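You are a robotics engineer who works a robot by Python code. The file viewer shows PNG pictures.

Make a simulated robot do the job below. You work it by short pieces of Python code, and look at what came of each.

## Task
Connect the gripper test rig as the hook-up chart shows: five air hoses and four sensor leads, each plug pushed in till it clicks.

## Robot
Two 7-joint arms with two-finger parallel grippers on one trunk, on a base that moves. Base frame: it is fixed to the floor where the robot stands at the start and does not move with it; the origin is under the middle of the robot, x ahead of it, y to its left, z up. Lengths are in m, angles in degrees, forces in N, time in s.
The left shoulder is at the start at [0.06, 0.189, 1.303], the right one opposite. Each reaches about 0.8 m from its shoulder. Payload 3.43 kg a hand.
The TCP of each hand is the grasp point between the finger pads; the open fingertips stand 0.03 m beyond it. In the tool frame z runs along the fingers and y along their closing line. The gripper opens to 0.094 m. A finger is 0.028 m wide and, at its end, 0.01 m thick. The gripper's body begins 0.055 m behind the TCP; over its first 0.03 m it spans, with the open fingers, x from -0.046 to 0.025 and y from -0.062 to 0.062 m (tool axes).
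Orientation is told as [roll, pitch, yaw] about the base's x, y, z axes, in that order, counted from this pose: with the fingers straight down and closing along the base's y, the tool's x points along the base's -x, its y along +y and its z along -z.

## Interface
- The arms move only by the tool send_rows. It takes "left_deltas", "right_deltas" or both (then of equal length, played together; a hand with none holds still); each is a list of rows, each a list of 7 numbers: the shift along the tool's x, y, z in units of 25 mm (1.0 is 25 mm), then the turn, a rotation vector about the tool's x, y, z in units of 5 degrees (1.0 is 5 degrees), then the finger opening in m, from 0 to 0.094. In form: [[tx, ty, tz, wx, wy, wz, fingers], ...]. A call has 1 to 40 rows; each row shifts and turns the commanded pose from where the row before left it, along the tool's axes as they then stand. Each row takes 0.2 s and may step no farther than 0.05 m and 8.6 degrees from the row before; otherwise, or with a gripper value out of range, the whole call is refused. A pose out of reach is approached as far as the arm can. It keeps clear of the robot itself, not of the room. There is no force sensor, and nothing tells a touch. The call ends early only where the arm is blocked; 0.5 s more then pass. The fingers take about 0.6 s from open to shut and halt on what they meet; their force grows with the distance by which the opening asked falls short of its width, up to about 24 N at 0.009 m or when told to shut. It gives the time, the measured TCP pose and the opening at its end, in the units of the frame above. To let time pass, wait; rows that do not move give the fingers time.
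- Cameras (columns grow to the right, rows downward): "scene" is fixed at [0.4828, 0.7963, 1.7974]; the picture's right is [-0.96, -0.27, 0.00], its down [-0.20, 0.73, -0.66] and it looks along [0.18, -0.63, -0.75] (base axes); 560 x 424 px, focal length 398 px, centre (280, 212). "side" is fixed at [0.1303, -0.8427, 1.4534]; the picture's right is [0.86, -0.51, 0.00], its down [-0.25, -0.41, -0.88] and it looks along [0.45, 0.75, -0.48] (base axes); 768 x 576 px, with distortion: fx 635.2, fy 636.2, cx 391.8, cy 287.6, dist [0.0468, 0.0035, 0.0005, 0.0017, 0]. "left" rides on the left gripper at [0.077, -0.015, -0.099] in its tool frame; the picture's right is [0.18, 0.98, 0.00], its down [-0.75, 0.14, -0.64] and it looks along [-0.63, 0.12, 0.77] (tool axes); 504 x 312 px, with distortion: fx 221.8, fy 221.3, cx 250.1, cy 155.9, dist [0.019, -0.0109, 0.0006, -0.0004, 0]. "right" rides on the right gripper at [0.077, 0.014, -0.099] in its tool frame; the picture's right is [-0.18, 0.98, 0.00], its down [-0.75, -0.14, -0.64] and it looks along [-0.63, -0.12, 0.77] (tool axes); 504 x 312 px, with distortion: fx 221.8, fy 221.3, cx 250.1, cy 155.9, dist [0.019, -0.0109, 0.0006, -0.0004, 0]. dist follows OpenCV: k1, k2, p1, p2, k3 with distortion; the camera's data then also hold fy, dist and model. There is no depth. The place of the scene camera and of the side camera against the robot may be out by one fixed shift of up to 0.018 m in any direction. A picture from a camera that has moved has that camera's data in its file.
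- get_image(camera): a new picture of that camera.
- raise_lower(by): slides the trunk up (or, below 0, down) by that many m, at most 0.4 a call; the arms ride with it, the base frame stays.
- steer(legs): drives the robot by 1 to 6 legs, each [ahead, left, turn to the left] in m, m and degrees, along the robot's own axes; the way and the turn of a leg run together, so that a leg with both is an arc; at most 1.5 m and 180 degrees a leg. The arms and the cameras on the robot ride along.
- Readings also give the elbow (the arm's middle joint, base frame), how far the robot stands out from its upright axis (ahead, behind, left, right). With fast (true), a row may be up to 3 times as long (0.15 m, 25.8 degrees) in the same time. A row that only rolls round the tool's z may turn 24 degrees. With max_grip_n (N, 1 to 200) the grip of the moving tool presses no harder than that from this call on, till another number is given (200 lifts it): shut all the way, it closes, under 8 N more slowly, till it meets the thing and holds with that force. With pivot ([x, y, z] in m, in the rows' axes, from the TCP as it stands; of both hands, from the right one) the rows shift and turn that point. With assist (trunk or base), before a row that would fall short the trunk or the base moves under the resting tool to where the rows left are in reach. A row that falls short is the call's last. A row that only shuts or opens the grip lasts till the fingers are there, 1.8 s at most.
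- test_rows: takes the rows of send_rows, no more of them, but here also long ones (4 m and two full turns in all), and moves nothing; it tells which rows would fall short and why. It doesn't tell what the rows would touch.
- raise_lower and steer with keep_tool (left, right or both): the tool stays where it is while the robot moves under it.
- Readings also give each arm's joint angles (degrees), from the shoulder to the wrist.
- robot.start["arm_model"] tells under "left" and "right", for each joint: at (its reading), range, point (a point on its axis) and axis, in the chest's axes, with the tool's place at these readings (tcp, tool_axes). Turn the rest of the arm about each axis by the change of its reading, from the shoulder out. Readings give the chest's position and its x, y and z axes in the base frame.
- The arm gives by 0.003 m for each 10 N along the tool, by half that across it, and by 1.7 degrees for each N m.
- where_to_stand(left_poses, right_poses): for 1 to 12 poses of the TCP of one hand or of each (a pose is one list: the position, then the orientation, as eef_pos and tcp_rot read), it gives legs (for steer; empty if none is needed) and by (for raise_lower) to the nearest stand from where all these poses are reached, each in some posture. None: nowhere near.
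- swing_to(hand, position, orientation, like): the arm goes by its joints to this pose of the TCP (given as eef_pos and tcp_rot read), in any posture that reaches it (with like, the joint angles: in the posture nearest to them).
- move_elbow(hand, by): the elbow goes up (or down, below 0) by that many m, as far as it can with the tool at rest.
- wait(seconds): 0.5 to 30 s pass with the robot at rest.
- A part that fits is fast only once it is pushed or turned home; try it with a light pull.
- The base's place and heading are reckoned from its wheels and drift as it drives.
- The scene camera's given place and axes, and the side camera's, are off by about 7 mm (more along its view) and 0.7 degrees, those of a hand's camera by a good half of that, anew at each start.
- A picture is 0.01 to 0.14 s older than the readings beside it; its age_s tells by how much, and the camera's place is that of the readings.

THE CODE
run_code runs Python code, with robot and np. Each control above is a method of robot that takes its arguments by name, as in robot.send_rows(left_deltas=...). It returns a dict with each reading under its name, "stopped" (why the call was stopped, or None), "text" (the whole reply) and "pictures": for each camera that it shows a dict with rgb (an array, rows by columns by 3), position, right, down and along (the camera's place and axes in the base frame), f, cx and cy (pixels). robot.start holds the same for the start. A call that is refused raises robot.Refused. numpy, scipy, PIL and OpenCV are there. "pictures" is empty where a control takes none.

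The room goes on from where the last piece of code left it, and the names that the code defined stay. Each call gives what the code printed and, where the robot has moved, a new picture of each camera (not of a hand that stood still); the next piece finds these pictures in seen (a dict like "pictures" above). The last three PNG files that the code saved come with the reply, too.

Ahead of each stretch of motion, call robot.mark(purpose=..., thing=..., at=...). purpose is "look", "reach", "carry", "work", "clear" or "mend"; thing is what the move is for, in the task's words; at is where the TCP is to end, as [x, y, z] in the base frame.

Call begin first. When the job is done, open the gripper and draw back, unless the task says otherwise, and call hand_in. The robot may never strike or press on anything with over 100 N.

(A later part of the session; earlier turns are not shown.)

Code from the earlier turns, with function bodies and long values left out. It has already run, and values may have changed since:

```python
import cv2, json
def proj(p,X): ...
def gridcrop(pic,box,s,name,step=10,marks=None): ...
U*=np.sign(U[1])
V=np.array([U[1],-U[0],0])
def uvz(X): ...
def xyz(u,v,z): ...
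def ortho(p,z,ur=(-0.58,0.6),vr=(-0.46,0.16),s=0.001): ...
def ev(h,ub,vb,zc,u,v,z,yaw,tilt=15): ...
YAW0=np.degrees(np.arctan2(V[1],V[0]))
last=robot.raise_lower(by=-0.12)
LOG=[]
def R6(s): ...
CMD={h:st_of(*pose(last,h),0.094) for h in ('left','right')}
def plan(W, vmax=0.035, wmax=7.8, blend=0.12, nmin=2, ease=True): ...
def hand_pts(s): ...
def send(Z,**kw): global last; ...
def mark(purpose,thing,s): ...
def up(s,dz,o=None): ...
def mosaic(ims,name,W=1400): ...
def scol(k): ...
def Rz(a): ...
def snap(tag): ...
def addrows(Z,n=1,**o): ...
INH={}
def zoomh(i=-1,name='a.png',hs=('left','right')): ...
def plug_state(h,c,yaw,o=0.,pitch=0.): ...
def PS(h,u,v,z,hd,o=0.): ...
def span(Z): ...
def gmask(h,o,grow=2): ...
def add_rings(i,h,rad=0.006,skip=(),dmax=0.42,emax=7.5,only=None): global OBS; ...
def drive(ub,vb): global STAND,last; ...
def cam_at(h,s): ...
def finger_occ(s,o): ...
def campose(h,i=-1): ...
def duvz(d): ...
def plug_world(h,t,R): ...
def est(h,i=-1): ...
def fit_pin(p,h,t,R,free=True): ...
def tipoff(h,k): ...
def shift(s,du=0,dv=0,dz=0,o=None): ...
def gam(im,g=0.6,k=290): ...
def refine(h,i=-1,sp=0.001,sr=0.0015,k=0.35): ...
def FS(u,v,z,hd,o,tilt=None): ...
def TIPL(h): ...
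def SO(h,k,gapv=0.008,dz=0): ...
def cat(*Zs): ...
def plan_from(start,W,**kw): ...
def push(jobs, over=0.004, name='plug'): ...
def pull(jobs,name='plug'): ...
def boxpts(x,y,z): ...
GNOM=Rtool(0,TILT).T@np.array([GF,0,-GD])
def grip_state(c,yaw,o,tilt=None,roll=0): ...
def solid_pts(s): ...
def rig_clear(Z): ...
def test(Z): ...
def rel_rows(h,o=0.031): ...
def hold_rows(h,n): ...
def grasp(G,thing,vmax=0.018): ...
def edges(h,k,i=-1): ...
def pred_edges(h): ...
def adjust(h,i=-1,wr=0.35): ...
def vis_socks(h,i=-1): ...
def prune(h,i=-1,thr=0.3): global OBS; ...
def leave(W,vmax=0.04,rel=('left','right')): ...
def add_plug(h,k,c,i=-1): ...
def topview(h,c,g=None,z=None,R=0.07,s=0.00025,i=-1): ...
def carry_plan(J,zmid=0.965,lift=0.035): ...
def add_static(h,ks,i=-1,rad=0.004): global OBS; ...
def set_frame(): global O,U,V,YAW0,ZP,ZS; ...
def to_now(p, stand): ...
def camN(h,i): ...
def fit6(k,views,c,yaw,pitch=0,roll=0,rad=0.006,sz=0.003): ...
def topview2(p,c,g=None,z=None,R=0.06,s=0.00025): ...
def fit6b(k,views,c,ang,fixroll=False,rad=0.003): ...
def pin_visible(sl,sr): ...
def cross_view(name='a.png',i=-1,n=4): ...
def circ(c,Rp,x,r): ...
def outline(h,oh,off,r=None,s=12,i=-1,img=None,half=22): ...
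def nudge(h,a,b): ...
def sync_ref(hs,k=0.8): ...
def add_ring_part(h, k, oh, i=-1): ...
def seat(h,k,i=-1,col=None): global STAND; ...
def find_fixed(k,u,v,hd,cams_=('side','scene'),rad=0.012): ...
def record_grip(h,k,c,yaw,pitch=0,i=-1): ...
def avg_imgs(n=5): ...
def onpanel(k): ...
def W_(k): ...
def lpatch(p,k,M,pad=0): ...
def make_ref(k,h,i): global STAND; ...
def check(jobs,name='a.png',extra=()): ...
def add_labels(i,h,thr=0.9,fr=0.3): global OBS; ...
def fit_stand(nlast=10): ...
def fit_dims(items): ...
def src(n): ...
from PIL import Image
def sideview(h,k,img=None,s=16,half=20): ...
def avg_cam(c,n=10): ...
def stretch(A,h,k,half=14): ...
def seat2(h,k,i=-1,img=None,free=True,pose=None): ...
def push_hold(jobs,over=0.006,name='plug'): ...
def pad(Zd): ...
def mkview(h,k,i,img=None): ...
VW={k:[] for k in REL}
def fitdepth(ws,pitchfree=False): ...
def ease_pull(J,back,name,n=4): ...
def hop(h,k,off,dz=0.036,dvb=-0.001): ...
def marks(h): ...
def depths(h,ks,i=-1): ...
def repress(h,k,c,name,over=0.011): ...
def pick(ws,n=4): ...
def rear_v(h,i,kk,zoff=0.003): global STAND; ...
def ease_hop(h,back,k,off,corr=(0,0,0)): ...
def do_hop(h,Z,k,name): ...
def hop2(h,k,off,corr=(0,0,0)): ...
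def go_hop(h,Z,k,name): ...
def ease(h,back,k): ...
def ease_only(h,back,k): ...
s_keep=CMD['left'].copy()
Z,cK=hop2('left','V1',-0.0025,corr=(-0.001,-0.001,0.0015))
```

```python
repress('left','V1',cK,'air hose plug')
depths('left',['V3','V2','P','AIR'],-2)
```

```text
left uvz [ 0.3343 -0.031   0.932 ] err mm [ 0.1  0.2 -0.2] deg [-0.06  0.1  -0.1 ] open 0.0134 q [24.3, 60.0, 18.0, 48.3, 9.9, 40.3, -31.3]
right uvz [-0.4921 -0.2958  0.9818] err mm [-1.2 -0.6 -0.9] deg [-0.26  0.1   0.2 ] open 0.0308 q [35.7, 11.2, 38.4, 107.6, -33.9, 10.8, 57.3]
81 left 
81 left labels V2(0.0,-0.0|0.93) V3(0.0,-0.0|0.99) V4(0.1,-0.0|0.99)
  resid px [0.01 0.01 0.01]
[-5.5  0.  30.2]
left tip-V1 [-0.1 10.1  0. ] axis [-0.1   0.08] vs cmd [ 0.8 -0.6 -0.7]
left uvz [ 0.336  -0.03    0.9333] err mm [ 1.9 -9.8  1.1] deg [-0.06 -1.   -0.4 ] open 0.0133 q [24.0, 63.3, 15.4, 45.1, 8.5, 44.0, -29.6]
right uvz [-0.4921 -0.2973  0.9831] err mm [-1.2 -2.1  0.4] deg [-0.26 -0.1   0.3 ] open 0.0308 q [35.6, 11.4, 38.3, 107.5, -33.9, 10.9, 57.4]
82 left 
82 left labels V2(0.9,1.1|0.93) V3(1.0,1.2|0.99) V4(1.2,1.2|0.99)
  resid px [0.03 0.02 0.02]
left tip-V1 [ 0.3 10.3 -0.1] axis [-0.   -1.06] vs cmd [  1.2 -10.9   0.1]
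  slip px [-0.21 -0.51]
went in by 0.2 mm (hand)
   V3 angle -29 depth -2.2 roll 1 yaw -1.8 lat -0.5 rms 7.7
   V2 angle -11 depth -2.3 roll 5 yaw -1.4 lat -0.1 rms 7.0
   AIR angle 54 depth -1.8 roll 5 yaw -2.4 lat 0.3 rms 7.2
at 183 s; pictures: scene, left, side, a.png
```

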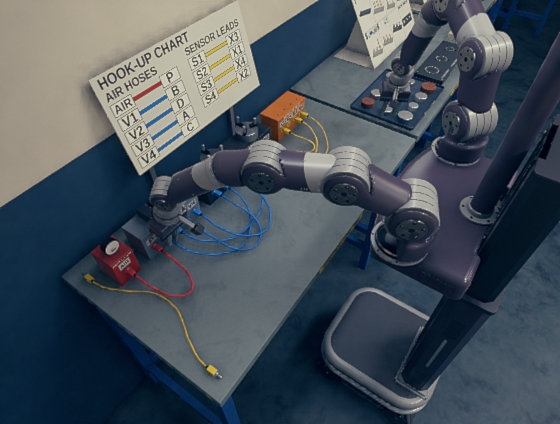

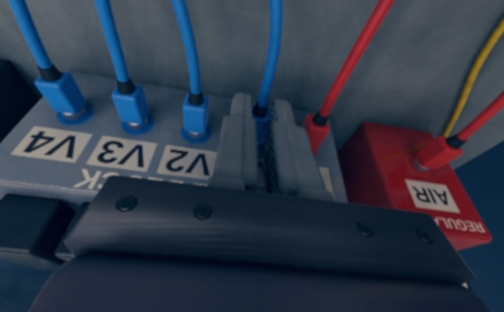

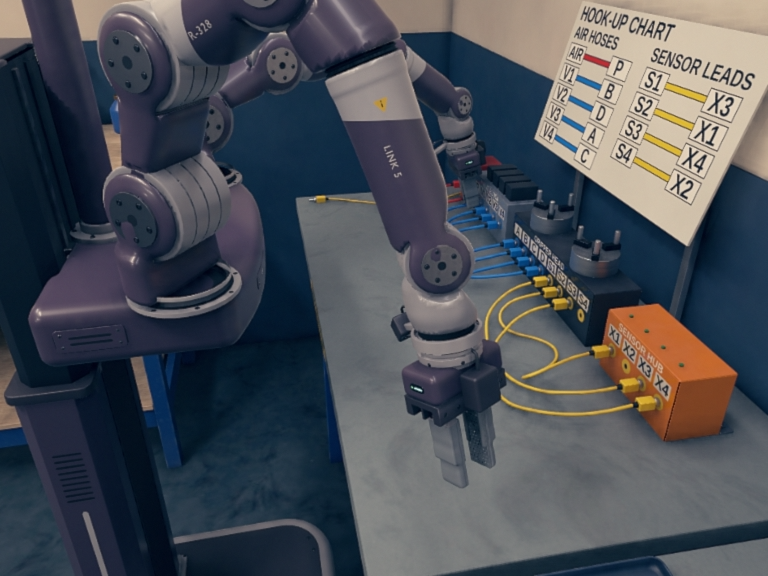

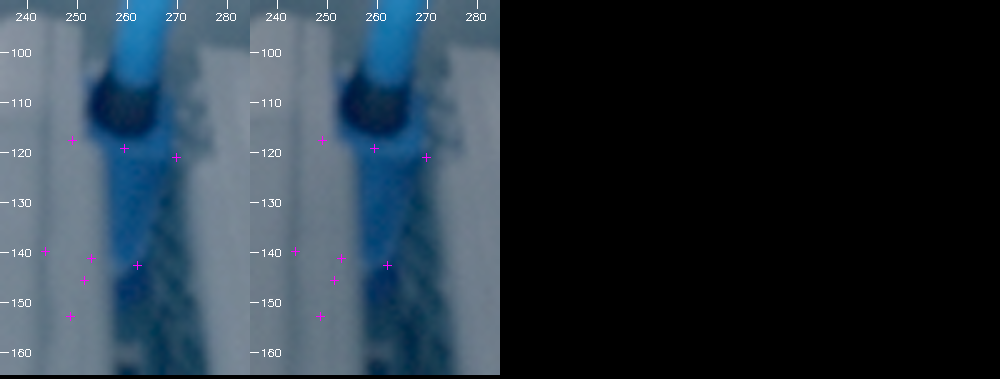

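```python
for i in (7,8,9,10,11):
    r=LOG[i]['r']; print(i,LOG[i]['tag'],r['left_joint angles'],np.round(r['left_eef_pos'],4),r['left_tcp_rot'],np.round(r['chest axes'][2],4))
for i in (12,13,14):
    r=LOG[i]['r']; print(i,LOG[i]['tag'],r['right_joint angles'],np.round(r['right_eef_pos'],4),r['right_tcp_rot'],np.round(r['chest axes'][2],4))
for i in (63,64,67,68,70,71,81,82):
    r=LOG[i]['r']; print(i,LOG[i]['tag'],r['left_joint angles'],np.round(r['left_eef_pos'],4),r['left_tcp_rot'],np.round(r['chest axes'][2],4))
NV={}
for k,iis in dict(P=(73,74,77,78),AIR=(80,81,82),V4=(74,77,78,80,81),V3=(78,80,81),V2=(81,82),A=(69,70,72)).items():
    NV[k]=[w for w in (mkview('left',k,i) for i in iis) if w]
for k,ws in [('P',NV['P']),('P',NV['P']+VW['P']),('AIR',NV['AIR']),('AIR',NV['AIR'][:2]+VW['AIR'][:3]),('V4',NV['V4']),('V3',NV['V3']),('A',NV['A'])]:
    ws=pick(ws); x,e=fitdepth(ws,True)
    print(k,[int(w['ang']) for w in ws],'depth %.2f roll %.0f yaw %.1f pitch %.1f lat %.1f dz %.1f rms %.1f'%(x[0]*1000-1.9,x[1],x[2],x[3],x[4]*1000,x[5]*1000,e))
```

```text
7 mouth AIR [2.1, 53.2, 7.6, 81.8, 1.3, 22.2, -3.4] [0.9938 0.3696 0.9309] [0.0, -15.1, -19.0] [ 0.0027 -0.0002  1.    ]
8 push AIR [2.1, 56.3, 5.9, 77.2, 1.1, 26.1, -3.1] [1.0066 0.3662 0.9326] [0.0, -14.5, -18.9] [0.0014 0.0002 1.    ]
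9 press AIR [2.1, 56.6, 5.7, 76.6, 1.1, 26.7, -3.0] [1.0082 0.3653 0.9328] [-0.1, -14.3, -18.9] [0.001  0.0003 1.    ]
10 relax AIR [2.2, 55.9, 6.1, 77.6, 1.3, 25.4, -3.4] [1.008  0.3655 0.9324] [0.0, -15.0, -19.0] [ 0.0021 -0.0001  1.    ]
11 pull AIR [2.2, 54.4, 7.0, 79.6, 1.2, 23.3, -3.5] [1.0048 0.3667 0.9333] [0.1, -15.6, -19.1] [ 0.0032 -0.0007  1.    ]
12 standoff P [-32.7, 69.4, 4.4, 49.0, -11.6, 45.0, 39.8] [0.958  0.2817 0.9345] [-0.2, -14.9, -18.6] [0.0028 0.0004 1.    ]
13 pushed P [-31.5, 76.7, 0.0, 40.0, -10.1, 50.6, 37.0] [0.9783 0.2753 0.9311] [0.2, -15.0, -18.8] [0.0032 0.0001 1.    ]
14 pulled P [-31.8, 74.3, 1.5, 42.7, -10.7, 48.7, 38.0] [0.9736 0.2772 0.9321] [0.0, -15.3, -18.8] [0.0035 0.     1.    ]
63 grip S1 [-17.2, 53.2, 22.5, 55.8, -7.8, 34.2, 23.0] [ 0.8396 -0.1144  0.9327] [0.0, -15.1, -18.7] [ 0.0012 -0.0015  1.    ]
64 pressing S1 [-16.9, 55.7, 20.7, 53.3, -6.7, 37.0, 21.6] [ 0.8414 -0.1138  0.9329] [0.0, -14.1, -18.8] [-0.0019 -0.0007  1.    ]
67 grip A [0.8, 47.9, 26.0, 62.3, 0.5, 28.4, -1.2] [0.8921 0.0391 0.9316] [-0.1, -15.2, -18.5] [ 0.0017 -0.0009  1.    ]
68 pressing A [0.7, 50.7, 24.0, 59.5, 0.2, 32.3, -0.8] [0.8929 0.0378 0.9336] [0.1, -13.8, -18.5] [-0.0023  0.0003  1.    ]
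70 grip V4 [11.6, 50.5, 24.2, 59.1, 6.0, 31.5, -16.2] [0.9219 0.1267 0.9329] [-0.2, -15.0, -18.5] [ 0.0016 -0.0009  1.    ]
71 pressing V4 [11.5, 53.0, 22.5, 56.5, 5.2, 34.4, -15.2] [0.9248 0.1263 0.9344] [-0.2, -14.0, -18.4] [-0.0019  0.0001  1.    ]
81 grip V1 [24.3, 60.0, 18.0, 48.3, 9.9, 40.3, -31.3] [0.9595 0.2412 0.932 ] [-0.1, -15.1, -18.8] [ 0.0018 -0.0006  1.    ]
82 pressing V1 [24.0, 63.3, 15.4, 45.1, 8.5, 44.0, -29.6] [0.961  0.2425 0.9333] [-0.4, -14.0, -18.8] [-0.0019  0.0004  1.    ]
P [42, 42, 52, 52] depth -0.92 roll 3 yaw -0.1 pitch 2.1 lat -0.1 dz 0.0 rms 7.2
P [42, 52, 52, 55] depth -1.22 roll 3 yaw 0.4 pitch 1.7 lat 0.0 dz 0.1 rms 7.4
AIR [54, 54, 55] depth -0.71 roll 6 yaw -3.9 pitch 2.2 lat 1.5 dz -0.2 rms 7.2
AIR [31, 35, 54, 54] depth -2.45 roll 5 yaw -1.4 pitch -0.2 lat -0.2 dz 0.4 rms 6.2
V4 [-43, -43, -29, -11] depth -1.45 roll -1 yaw -0.5 pitch 3.7 lat -0.4 dz 1.6 rms 9.2
V3 [-29, -29, -11] depth -1.23 roll 1 yaw -1.1 pitch 2.0 lat -0.5 dz 0.2 rms 7.0
A [-35, -35, -35] depth -0.09 roll -1 yaw 0.4 pitch 4.5 lat -1.0 dz 0.0 rms 7.8
at 183 s; pictures: none, as the robot has not moved
```

```python
def hop3(h,k,off,corr=(0,0,0),tilt=15,back=0.0,dz=0.030):
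    s_keep=CMD[h].copy(); CMD[h]=shift(s_keep,0,-back)
    c=W_(k)-V*(0.0162-off); g=shift(grip_state(c+[0,0,0.0003],YAW0,0.028,tilt=tilt),*corr); sg=np.sign((g[:3]-CMD[h][:3])@U); far=abs((g[:3]-CMD[h][:3])@U)>0.07
    Z0={h:rel_rows(h,0.029)}; s=Z0[h][-1]; dzs=g[2]+dz-s[2]
    W=[shift(s,0.004*sg,-0.002,dzs-0.002),shift(g,-0.005*sg,-0.004,dz,0.029),shift(g,0,-0.001,0.016),shift(g,0,-0.001,0)]
    Z=cat(Z0,plan_from({h:s},{h:W},vmax=0.028 if far else 0.02)); addrows(Z,1); CMD[h]=s_keep; return Z,c
Z,cK=hop3('left','P',-0.002,corr=(-0.001,0.001,0.0012),tilt=17,back=0.011); test(Z)
gA=grip_state(W_('AIR')-V*0.0182,YAW0,0.028,tilt=22)
for tl in (15,20,25):
    gA=shift(grip_state(W_('AIR')-V*0.0182,YAW0,0.028,tilt=tl),0,0.012); test(plan({'left':[shift(CMD['left'],0,-0.02,0.04),shift(gA,0,-0.02,0.04),gA]}))
    print(ev('left',-0.08,-0.639,1.186,*uvz(gA[:3]),0,tl))
```

```text
rows 9 gap 0.676 rig/table {'left': (0.0074, 0.0407)} every row is in reach
rows 8 gap 0.680 rig/table {'left': (-0.0047, 0.0399)} left hand would fall short: row 5, 6, 7 (row 5: joint 6 at its end (1 is at the shoulder); short by 0.011 m and 0.0 degrees; no clear posture reaches the last pose from here; it does with the base 0.1 m ahead and 0.0 to the left; it does with the tool turned by [13.0, -27.0, 6.0] degrees about the base axes; with assist the robot looks for a place from which the rows are in reach)
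65/9!
rows 8 gap 0.680 rig/table {'left': (-0.0044, 0.0385)} left hand would fall short: row 6, 7, 8 (row 6: joint 6 at its end (1 is at the shoulder); short by 0.007 m and 0.0 degrees; no clear posture reaches the last pose from here; it does with the base 0.1 m ahead and 0.0 to the left; it does with the tool turned by [12.0, -26.0, 7.0] degrees about the base axes; with assist the robot looks for a place from which the rows are in reach)
61/9!
rows 8 gap 0.680 rig/table {'left': (-0.0041, 0.0372)} every row is in reach
57/9!
at 183 s; pictures: scene, side
```

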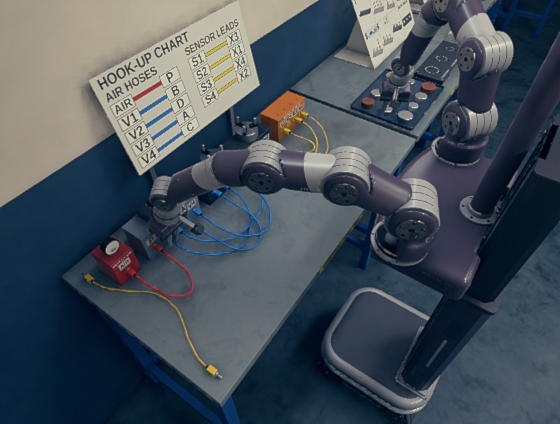

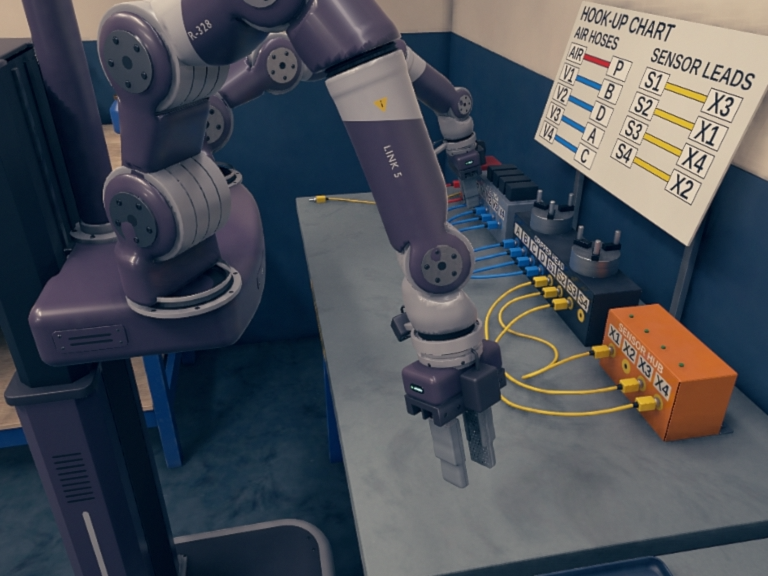

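```python
def repress(h,k,c,name,over=0.011):
    _,t,R=refine(h); g_=R.T@(c-t); e=R@np.array([0,g_[1],0]); ez=(c-(t+R@GNOM))[2]
    s0=shift(CMD[h],e@U,0,ez,CMD[h][6]); Z={h:np.array([shift(s0,o=0.0)])}
    mark('reach',name+' in '+k,s0); send(Z,max_grip_n=200); snap('grip '+k)
    _,t,R=marks(h); g_=R.T@(c-t); kk={'b':'b1a','r':'ra','y':'y3a'}[scol(k)]
    INH[h]=dict(k=kk,g=np.array([g_[0],0,g_[2]]),ang=float(CMD[h][4]),i=len(LOG)-1); INH[h]['e']=edges(h,kk); print((g_*1000).round(1)); o0=tipoff(h,k)
    if not 0.011<last[h+'_opening']<0.015: print('BAD GRIP'); return
    Z={h:np.array([shift(CMD[h],0,d) for d in(0.003,0.007,over,over)])}
    mark('work',name+' pressed home in '+k,Z[h][-1]); send(Z); snap('pressing '+k)
    o=check({h:k})[h]; print('went in by %.1f mm (hand)'%((o[1]-o0[1])*1000),'chest',LOG[-2]['r']['chest axes'][2],LOG[-1]['r']['chest axes'][2])
ease_only('left',0.011,'V1')
go_hop('left',Z,'P','air hose plug')
depths('left',['V2','V1','P','AIR'])
repress('left','P',cK,'air hose plug')
```

```text
left uvz [ 0.3351 -0.0308  0.932 ] err mm [ 1.   0.4 -0.2] deg [-0.06 -0.3  -0.1 ] open 0.0133 q [24.3, 60.5, 17.5, 47.8, 9.4, 40.9, -30.8]
right uvz [-0.492  -0.2956  0.9825] err mm [-1.1 -0.4 -0.2] deg [-0.16  0.1   0.1 ] open 0.0308 q [35.6, 11.4, 38.3, 107.5, -33.9, 10.9, 57.4]
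left uvz [ 0.3743 -0.0272  0.9322] err mm [ 0.5  2.5 -0.4] deg [-0.06 -0.2  -0.1 ] open 0.029 q [28.1, 65.5, 14.4, 42.4, 11.7, 43.3, -35.8]
right uvz [-0.4916 -0.296   0.9827] err mm [-0.7 -0.7  0. ] deg [-0.16  0.1   0.1 ] open 0.0308 q [35.7, 11.2, 38.3, 107.7, -33.9, 10.8, 57.3]
83 left 
83 left labels P(0.5,-0.4|0.90) V1(0.0,-0.3|0.95) V2(0.0,-0.3|0.93) V3(-0.1,-0.3|0.99)
  resid px [0.1  0.12 0.02 0.03]
vs cmd [ 0.6  1.7 -1.8] plug in tool [-1.4  0.5 28.7]
   V2 angle -30 depth -2.5 roll 1 yaw -2.2 lat -0.4 rms 7.5
   P angle 9 depth -1.8 roll -1 yaw -0.3 lat -1.1 rms 7.8
   AIR angle 46 depth -1.9 roll 3 yaw -1.0 lat -0.1 rms 5.5
left uvz [ 0.3754 -0.0279  0.9326] err mm [ 1.   1.8 -0.2] deg [ 0.04 -0.3   0.  ] open 0.0133 q [28.2, 65.4, 14.4, 42.4, 11.7, 43.5, -35.7]
right uvz [-0.4916 -0.2959  0.9827] err mm [-0.7 -0.6  0. ] deg [-0.16  0.1   0.1 ] open 0.0308 q [35.7, 11.2, 38.3, 107.6, -33.9, 10.8, 57.3]
84 left 
84 left labels V1(1.6,0.1|0.94) V2(1.6,0.3|0.93) V3(1.6,0.4|0.99)
  resid px [0.05 0.01 0.04]
[-1.8 -0.2 30. ]
left tip-P [ 0.2 10.6 -0.1] axis [-0.03 -0.21] vs cmd [ 0.8  1.1 -0.9]
left uvz [ 0.3754 -0.0282  0.9336] err mm [ 1.  -9.5  0.8] deg [ 0.24 -1.3  -0.5 ] open 0.0133 q [27.8, 69.0, 11.5, 39.0, 10.3, 47.2, -34.0]
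right uvz [-0.4916 -0.2981  0.9834] err mm [-0.7 -2.9  0.7] deg [-0.16 -0.    0.3 ] open 0.0308 q [35.6, 11.4, 38.3, 107.5, -33.9, 10.9, 57.4]
85 left 
85 left labels V1(0.6,0.1|0.94) V2(0.3,0.2|0.94) V3(-0.0,0.3|0.99)
  resid px [0.05 0.02 0.03]
left tip-P [ 0.4 10.9 -0.2] axis [ 0.05 -1.34] vs cmd [ 1.  -9.1 -0.2]
  slip px [ 0.06 -0.95]
went in by 0.3 mm (hand) chest [0.0018, -0.0003, 1.0] [-0.0016, 0.0005, 1.0]
at 188 s; pictures: scene, left, side, a.png
```

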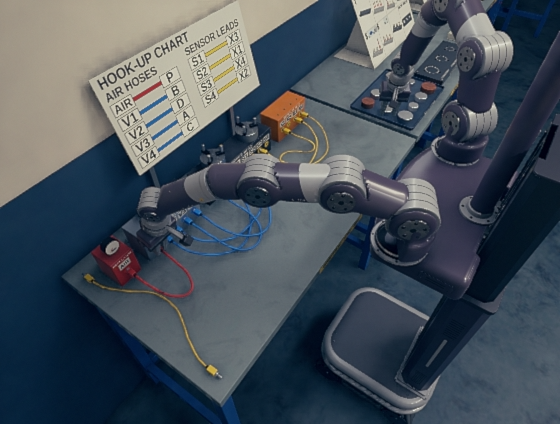

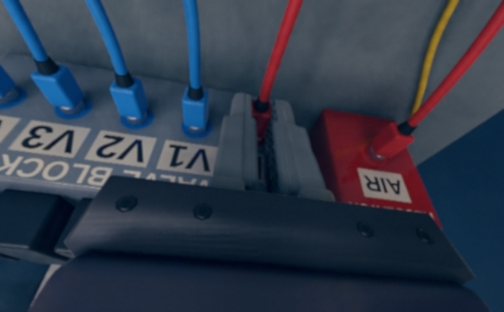

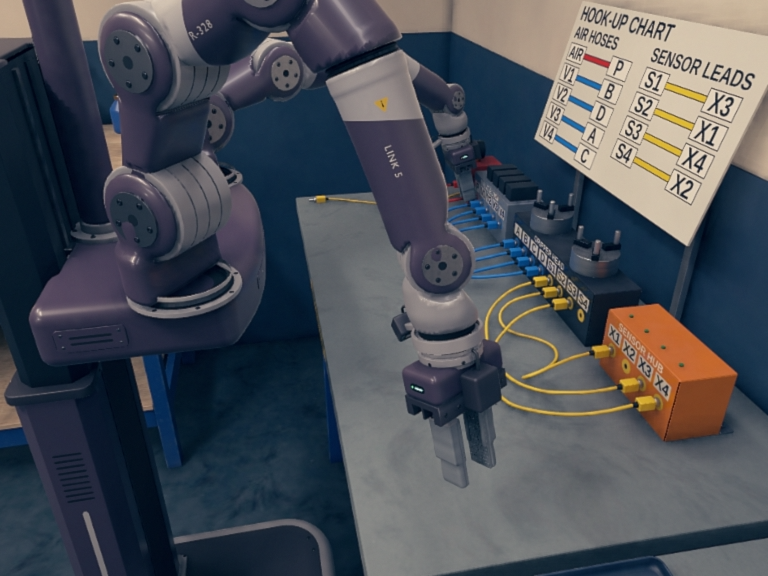

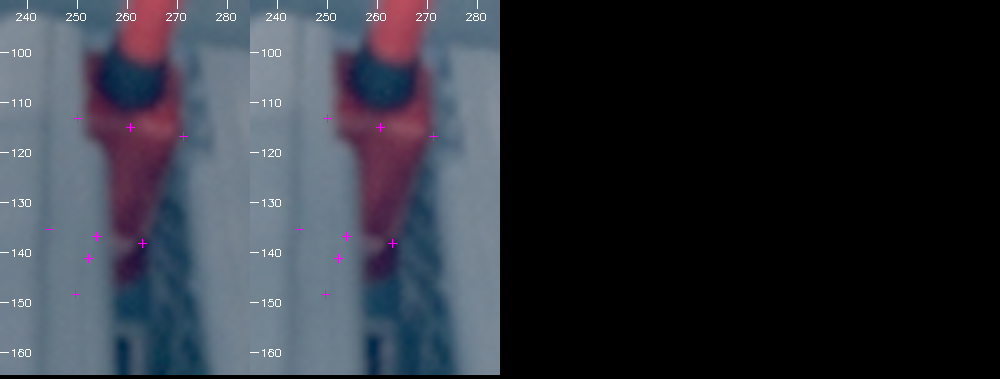

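```python
Z,cK=hop3('left','AIR',-0.002,corr=(-0.001,-0.001,0.0008),tilt=28,back=0.0105,dz=0.034); 
Zt=cat({'left':np.array([shift(CMD['left'],0,-0.0105)])},Z,{'left':np.array([shift(Z['left'][-1],0,0.012)])}); test(Zt); print(rig_clear(Z))
print(np.array([uvz(s[:3]+R6(s)@[0.014,0,0.03]) for s in Z['left']]).round(4))
```

```text
rows 12 gap 0.713 rig/table {'left': (-0.0019, 0.0375)} every row is in reach
{'left': (0.0069, 0.0375)}
[[ 0.3744 -0.0338  0.9   ]
 [ 0.3744 -0.0378  0.918 ]
 [ 0.3794 -0.0394  0.9272]
 [ 0.3993 -0.0393  0.929 ]
 [ 0.423  -0.0388  0.9295]
 [ 0.4468 -0.0383  0.93  ]
 [ 0.4661 -0.0366  0.9222]
 [ 0.4689 -0.035   0.9048]
 [ 0.4689 -0.035   0.8964]
 [ 0.4689 -0.035   0.8964]]
at 188 s; pictures: scene, side
```

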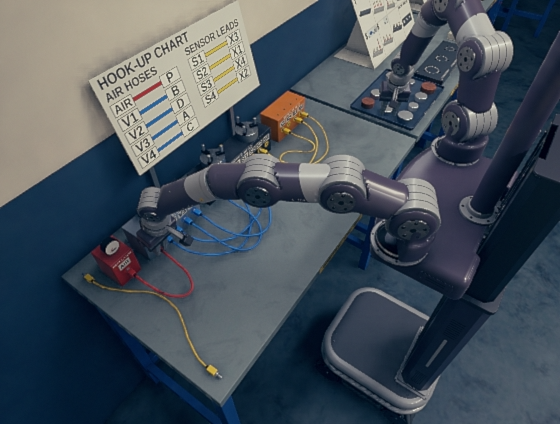

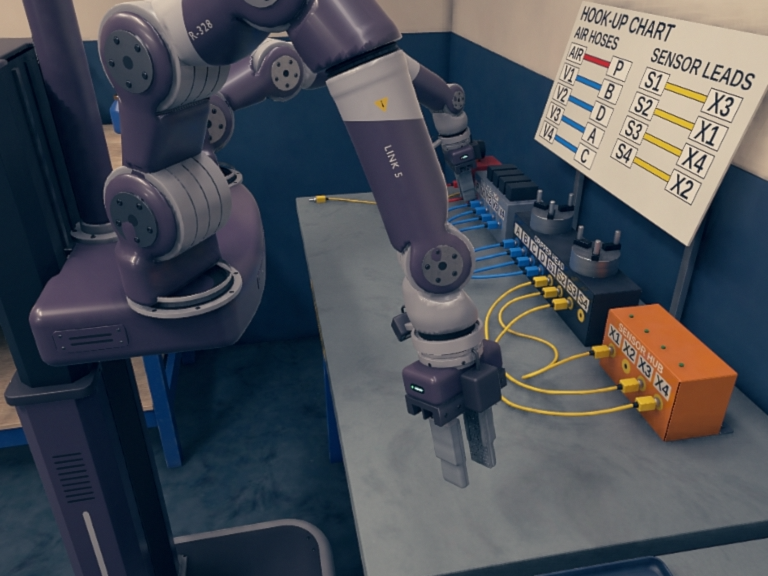

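```python
ease_only('left',0.0105,'P')
go_hop('left',Z,'AIR','air hose plug')
depths('left',['V1','P','AIR'])
```

```text
left uvz [ 0.3747 -0.0283  0.9318] err mm [ 0.3  0.9 -1. ] deg [ 0.04 -0.2  -0.1 ] open 0.0133 q [28.2, 65.5, 14.3, 42.3, 11.6, 43.6, -35.6]
right uvz [-0.4911 -0.2941  0.9814] err mm [-0.2  1.2 -1.3] deg [-0.26  0.1   0.2 ] open 0.0308 q [35.6, 11.4, 38.3, 107.5, -33.9, 10.9, 57.4]
left uvz [ 0.4696 -0.0357  0.9289] err mm [ 0.7  0.9 -0.6] deg [ 0.34 -0.1  -0.2 ] open 0.0284 q [38.7, 74.3, 10.9, 32.4, 25.7, 42.9, -54.6]
right uvz [-0.4902 -0.2962  0.9832] err mm [ 0.7 -0.9  0.5] deg [-0.26  0.1   0.2 ] open 0.0308 q [35.7, 11.3, 38.3, 107.6, -33.9, 10.8, 57.3]
86 left 
86 left labels P(0.7,0.5|0.98) V1(0.5,0.5|0.93)
vs cmd [ 1.4  0.6 -1.2] plug in tool [-4.2 -0.4 30. ]
   P angle -31 depth -2.3 roll 1 yaw -0.8 lat -0.1 rms 9.3
   AIR angle 8 depth -2.6 roll -0 yaw -1.6 lat -0.0 rms 4.2
at 191 s; pictures: scene, left, side
```

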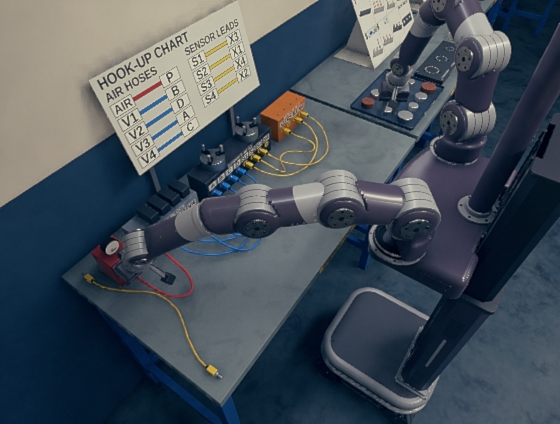

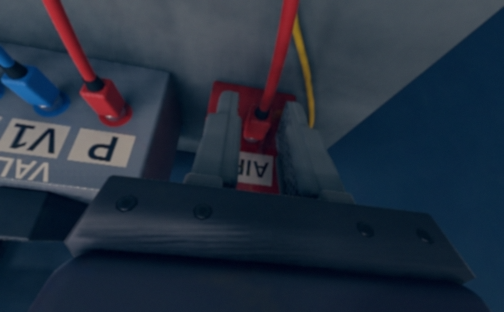

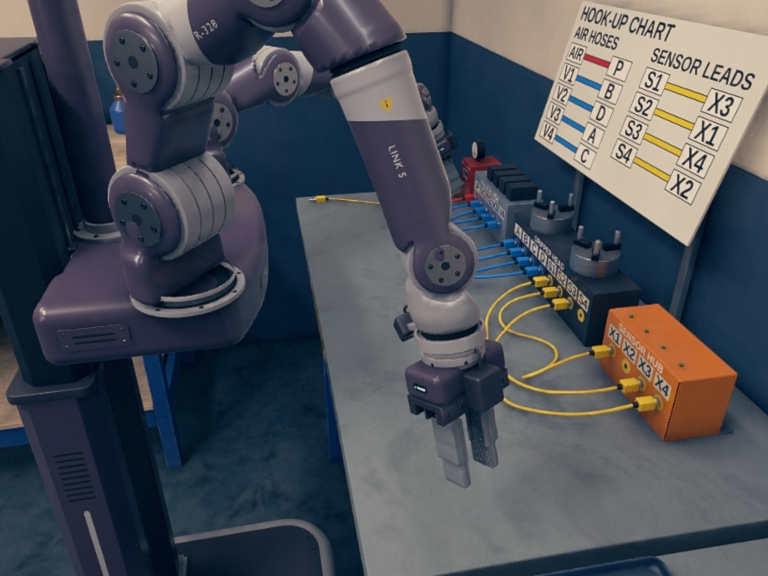

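```python
repress('left','AIR',cK,'air hose plug')
```

```text
left uvz [ 0.4692 -0.036   0.9289] err mm [ 0.7  0.6 -0.7] deg [ 0.34 -0.1  -0.3 ] open 0.0129 q [38.7, 74.0, 11.1, 32.6, 25.8, 42.6, -54.7]
right uvz [-0.4902 -0.2962  0.9832] err mm [ 0.7 -0.9  0.5] deg [-0.26  0.1   0.2 ] open 0.0308 q [35.7, 11.3, 38.3, 107.6, -33.9, 10.8, 57.3]
87 left 
87 left labels P(0.7,0.5|0.98) V1(0.4,0.5|0.93)
[-4.4 -0.1 30.2]
left tip-AIR [ 0.2 10.6  0. ] axis [0.28 0.04] vs cmd [ 1.4  0.4 -1.3]
left uvz [ 0.4692 -0.0354  0.9298] err mm [ 0.7 -9.7  0.2] deg [ 0.64 -1.1  -0.4 ] open 0.0129 q [38.2, 78.7, 6.9, 29.1, 23.2, 46.3, -51.4]
right uvz [-0.4911 -0.2982  0.9843] err mm [-0.2 -2.9  1.6] deg [-0.26  0.1   0.3 ] open 0.0308 q [35.6, 11.4, 38.3, 107.5, -33.8, 10.9, 57.4]
88 left 
88 left labels P(1.9,-0.5|0.98) V1(1.9,-0.6|0.93)
left tip-AIR [-0.  11.1 -0.1] axis [ 0.22 -1.03] vs cmd [ 1.4 -9.6 -0.6]
  slip px [-0.27 -0.13]
went in by 0.5 mm (hand) chest [0.0019, 0.0, 1.0] [-0.0019, 0.0009, 1.0]
at 193 s; pictures: scene, left, side, a.png
```

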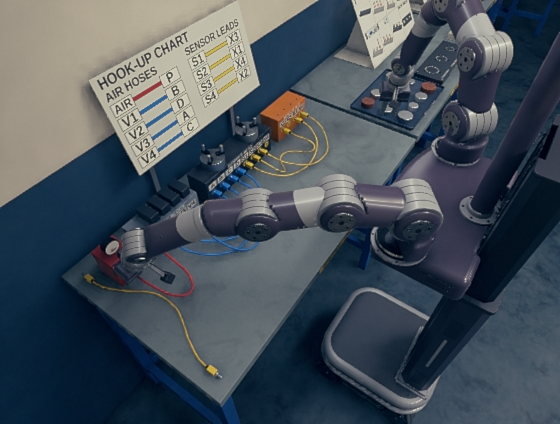

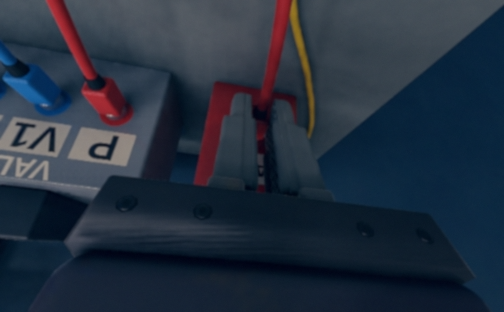

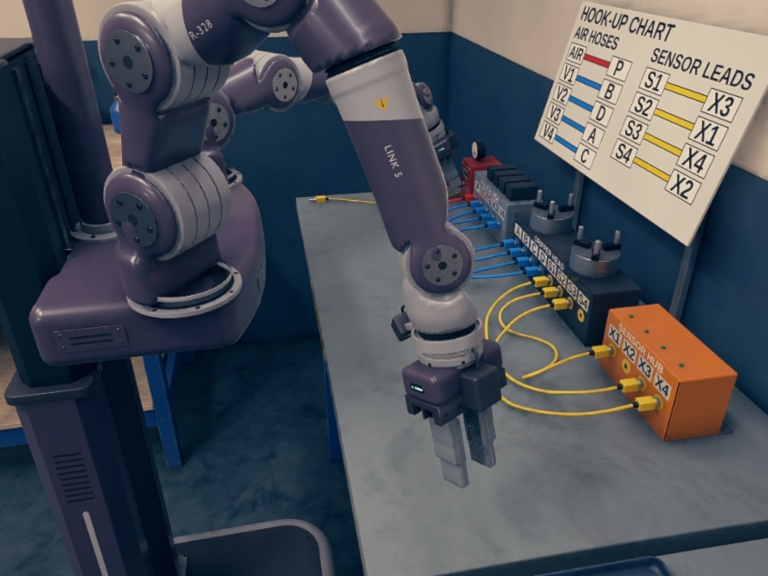

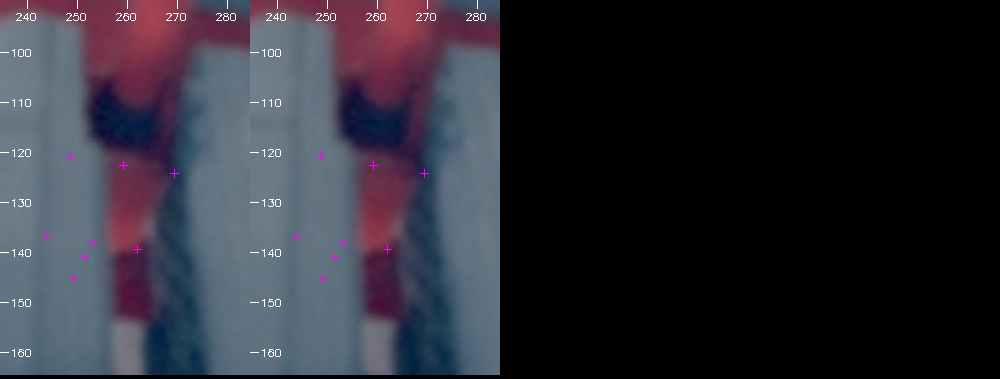

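```python
c4a,y4a=find_fixed('y4a',0.534,-0.3495,177,cams_=('scene',))
from scipy.interpolate import CubicSpline
pts=np.array([(0.534,-0.3495),(0.531,-0.30),(0.505,-0.24),(0.47,-0.18),(0.463,-0.12),(0.478,-0.06),(0.515,0.0),(0.535,0.05),(0.537,0.093)])
def resamp(P,n):
    s=np.r_[0,np.cumsum(np.linalg.norm(np.diff(P,axis=0),axis=1))]; Q=CubicSpline(s,P)(np.linspace(0,s[-1],400)); s=np.r_[0,np.cumsum(np.linalg.norm(np.diff(Q,axis=0),axis=1))]
    return np.stack([np.interp(np.linspace(0,s[-1],n),s,Q[:,j]) for j in(0,1)],1),s[-1]
def dragsim(path,N=20,step=0.004):
    X,L=resamp(pts,N+1); l=L/N; Pp,Lp=resamp(path,10); Pp,_=resamp(path,int(Lp/step)); w=np.ones(N); w[-1]=4; hist=[X.copy()]; mob=np.ones(N)
    for p in Pp[1:]:
        d0=p-X[0]; T=np.diff(X,axis=0); ln=np.linalg.norm(T,axis=1); T/=ln[:,None]
        A=np.zeros((N,2*N)); b=l-ln
        for j in range(N):
            A[j,2*j:2*j+2]=T[j]
            if j: A[j,2*j-2:2*j]=-T[j]
        b[0]+=T[0]@d0
        for _ in range(8):
            M=np.repeat(mob/w,2); lam=np.linalg.solve((A*M)@A.T,b); dx=(M*(A.T@lam)).reshape(N,2); mob=np.linalg.norm(dx,axis=1)+1e-5
        X=np.vstack([p,X[1:]+dx]); hist.append(X.copy())
    return np.array(hist),L
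bg=ortho(camN('scene',56),ZP,ur=(-0.45,0.62),vr=(-0.52,0.16),s=0.001)
def px(P): return np.stack([(0.62-P[...,0])/0.001,(0.16-P[...,1])/0.001],-1).astype(np.int32)
path=np.array([(0.534,-0.3495),(0.53,-0.40),(0.49,-0.445),(0.38,-0.445),(0.2,-0.405),(0.0,-0.365),(-0.19,-0.325)])
H,L=dragsim(path); print(L,H[-1,-1],np.degrees(np.arctan2(*(H[-1,-1]-H[-1,-2]))))
im=bg.copy()
for X in H[::20]: cv2.polylines(im,[px(X)],False,(0,255,0),1)
cv2.polylines(im,[px(H[-1])],False,(255,255,255),2); cv2.polylines(im,[px(H[:,-1])],False,(255,0,255),2); cv2.polylines(im,[px(H[:,0])],False,(0,255,255),2)
Image.fromarray(im).save('a.png')
```

```text
y4a scene [ 0.5349 -0.348   0.8651] 180 9.5
0.4760756489610257 [0.537  0.0929] -1.506434004928995
at 193 s; pictures: a.png
```

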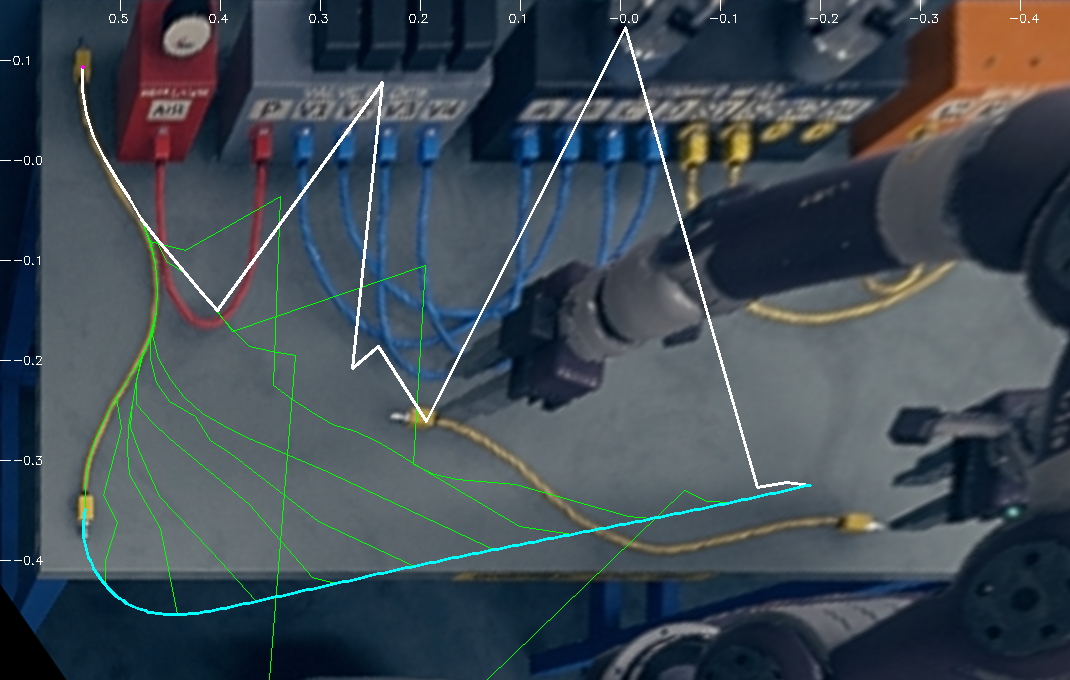

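```python
def dragsim(path,N=14,step=0.001,fl=0.25):
    X,L=resamp(pts,N+1); l=L/N; Pp,Lp=resamp(path,10); Pp,_=resamp(path,int(Lp/step)); w=np.ones(N); w[-1]=2.5; hist=[X.copy()]; mob=np.ones(N)*step
    for p in Pp[1:]:
        d0=p-X[0]; T=np.diff(X,axis=0); ln=np.linalg.norm(T,axis=1); T/=ln[:,None]
        A=np.zeros((N,2*N)); b=(l-ln)*0.5
        for j in range(N):
            A[j,2*j:2*j+2]=T[j]
            if j: A[j,2*j-2:2*j]=-T[j]
        b[0]+=T[0]@d0
        M=np.repeat(mob/w,2); lam=np.linalg.solve((A*M)@A.T,b); dx=(M*(A.T@lam)).reshape(N,2); mob=0.7*mob+0.3*(np.minimum(np.linalg.norm(dx,axis=1),2*step)+fl*step)
        X=np.vstack([p,X[1:]+dx]); hist.append(X.copy())
    return np.array(hist),L
ims=[]
for path in (np.array([(0.534,-0.3495),(0.53,-0.40),(0.49,-0.445),(0.38,-0.445),(0.2,-0.405),(0.0,-0.365),(-0.19,-0.325)]),
             np.array([(0.534,-0.3495),(0.525,-0.385),(0.48,-0.405),(0.38,-0.40),(0.2,-0.385),(0.0,-0.365),(-0.19,-0.335)])):
    H,L=dragsim(path); print(L,H[-1,-1],np.degrees(np.arctan2(*(H[-1,-1]-H[-1,-2]))))
    im=bg.copy()
    for X in H[::80]: cv2.polylines(im,[px(X)],False,(0,255,0),1)
    cv2.polylines(im,[px(H[-1])],False,(255,255,255),2); cv2.polylines(im,[px(H[:,-1])],False,(255,0,255),2); cv2.polylines(im,[px(H[:,0])],False,(0,255,255),2); ims.append(im)
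Image.fromarray(np.vstack(ims)).save('a.png')
```

```text
0.4760756489610257 [ 0.2788 -0.2505] 73.95508710118276
0.4760756489610257 [ 0.2735 -0.233 ] 70.4347205448822
at 193 s; pictures: a.png
```

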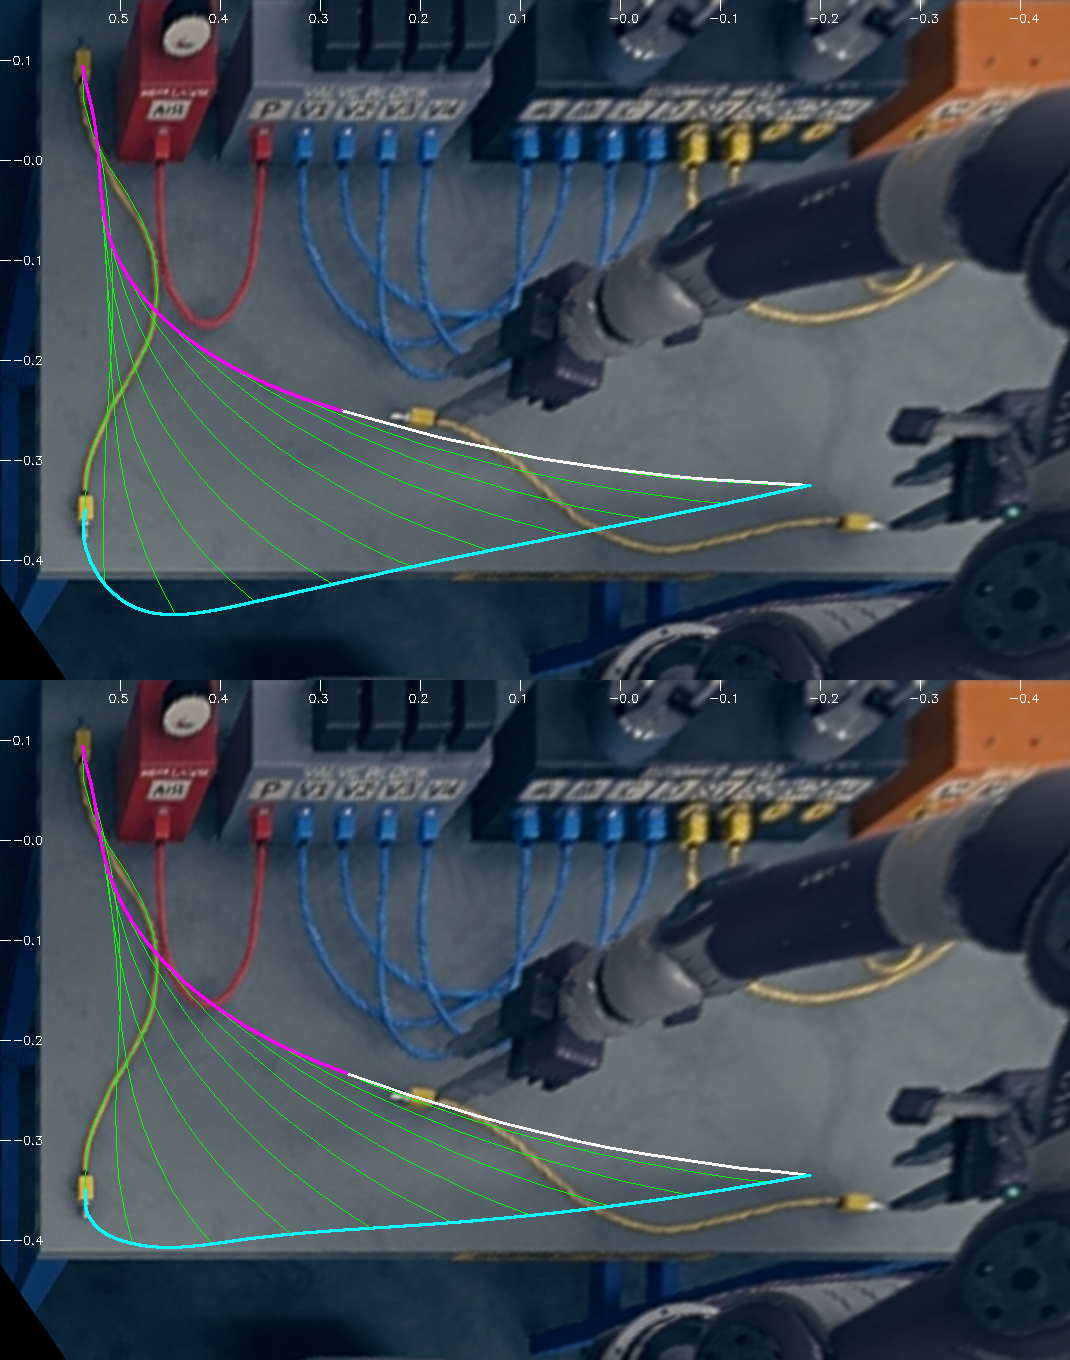

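```python
path=np.array([(0.535,-0.3485),(0.533,-0.41),(0.495,-0.47),(0.38,-0.475),(0.2,-0.415),(0.0,-0.375),(-0.20,-0.340)])
H,L=dragsim(path); print(H[-1,-1],np.degrees(np.arctan2(*(H[-1,-1]-H[-1,-2]))))
s_keep=CMD['left'].copy(); CMD['left']=shift(s_keep,0,-0.0105)
hov=FS(0.535,-0.3485,ZP+0.058,-1,0.031,tilt=0)
Z=leave({'left':[FS(0.505,-0.20,0.955,0,0.031,tilt=13),hov]},vmax=0.04,rel=('left',)); addrows(Z,1); CMD['left']=s_keep
def dragplan(s0,zl=0.018):
    idx=np.round(np.linspace(0,len(H)-1,14)).astype(int)[1:]; W=[shift(s0,0,-0.004,zl*0.8)]
    d0=s0[:3]-xyz(*H[0,0],ZP); R0=s0[3]
    for n,j in enumerate(idx):
        a=np.degrees(np.arctan2(*(H[j,2]-H[j,0]))); a=max(a,0)+10*(n/(len(idx)-1))**2; s=s0.copy(); s[3]=YAW0+a
        s[:3]=xyz(*H[j,0],ZP+(zl if n<len(idx)-1 else 0.008))+Rz(np.radians(s[3]-R0))@d0; W.append(s)
    W.append(up(W[-1],-0.0072)); return W
g0=grip_state(xyz(0.535,-0.3485,ZP-0.002),YAW0-1,0.0,tilt=0)
Zd=plan_from({'left':g0},{'left':dragplan(g0)},vmax=0.036)
print(len(Z['left']),len(Zd['left']))
print(np.array([np.r_[uvz(s[:3]),s[3]-YAW0] for s in Zd['left']]).round(3))
Zt={'left':np.vstack([Z['left'][[3,6,-1]],g0,Zd['left']])}; test(Zt)
```

```text
[ 0.2696 -0.2696] 75.11028739787032
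13 27
[[ 0.535 -0.358  0.907 -0.961]
 [ 0.534 -0.388  0.909 -0.452]
 [ 0.528 -0.422  0.911  1.226]
 [ 0.509 -0.453  0.911  6.056]
 [ 0.488 -0.473  0.911 12.325]
 [ 0.464 -0.479  0.911 20.074]
 [ 0.441 -0.485  0.911 27.823]
 [ 0.413 -0.482  0.911 35.572]
 [ 0.383 -0.477  0.911 43.321]
 [ 0.351 -0.469  0.911 50.456]
 [ 0.317 -0.458  0.911 57.046]
 [ 0.283 -0.446  0.911 62.322]
 [ 0.249 -0.434  0.911 67.108]
 [ 0.216 -0.423  0.911 70.356]
 [ 0.182 -0.412  0.911 73.344]
 [ 0.147 -0.403  0.911 75.383]
 [ 0.112 -0.395  0.911 77.376]
 [ 0.077 -0.389  0.911 79.255]
 [ 0.042 -0.383  0.911 81.193]
 [ 0.006 -0.377  0.911 83.222]
 [-0.029 -0.372  0.911 85.363]
 [-0.065 -0.367  0.911 87.586]
 [-0.1   -0.361  0.911 89.966]
 [-0.135 -0.355  0.911 92.398]
 [-0.17  -0.348  0.906 95.083]
 [-0.196 -0.342  0.902 97.116]
 [-0.202 -0.341  0.893 97.621]]
rows 31 gap 0.060 rig/table {'left': (0.0534, 0.0037)} every row is in reach
at 193 s; pictures: scene, side
```

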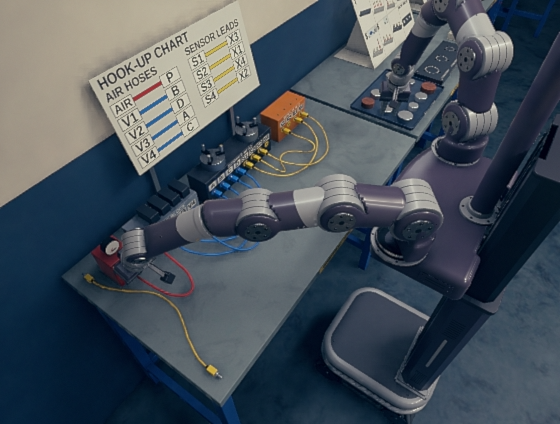

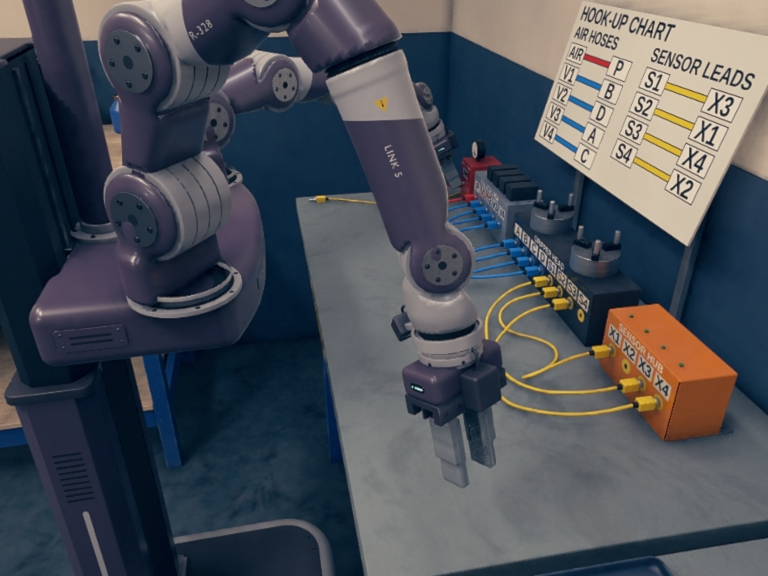

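```python
cp=np.array(last['chest position']); Rc=np.array(last['chest axes']).T
def tors(x,y,z): return cp+Rc@np.array([x,y,z])
a=np.linspace(0,2*np.pi,60)
out=[]
for cn,box in (('scene',(330,150,520,330)),('side',(0,140,330,400))):
    p=camN(cn,-1); s=5 if cn=='scene' else 3; im=gridcrop(gam(p['rgb']),box,s,None,20)
    for sg in(1,-1):
        for z,col in((-0.1,(255,0,255)),(-0.2,(0,255,0))):
            q=proj(p,np.array([tors(0.0587+0.09*np.cos(t),sg*0.189+0.09*np.sin(t),z) for t in a])); cv2.polylines(im,[((q-box[:2]+.5)*s).astype(np.int32)],True,col,1)
    for z,col in((-0.1,(255,0,255)),(-0.2,(0,255,0))):
        q=proj(p,np.array([tors(0.149,y,z) for y in(-0.189,0.189)])); cv2.polylines(im,[((q-box[:2]+.5)*s).astype(np.int32)],False,col,1)
    out.append(im)
mosaic(out,'a.png',2000)
def torso_gap(Zh):
    g=[]
    for s in Zh:
        q=(hand_pts(s)-cp)@Rc; d=np.hypot(q[:,0]-0.0587,np.maximum(np.abs(q[:,1])-0.189,0))-0.09; dz=np.maximum(-0.21-q[:,2],0); g.append(np.hypot(np.maximum(d,0),dz).min())
    return np.round(g,3)
print(torso_gap(Zd['left']))
```

```text
[0.319 0.306 0.287 0.259 0.232 0.195 0.16  0.123 0.09  0.06  0.039 0.015 0.001 0.004 0.02  0.024 0.03  0.037 0.043 0.049 0.055 0.061 0.067 0.071 0.077 0.081
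 0.082]
at 193 s; pictures: a.png
```

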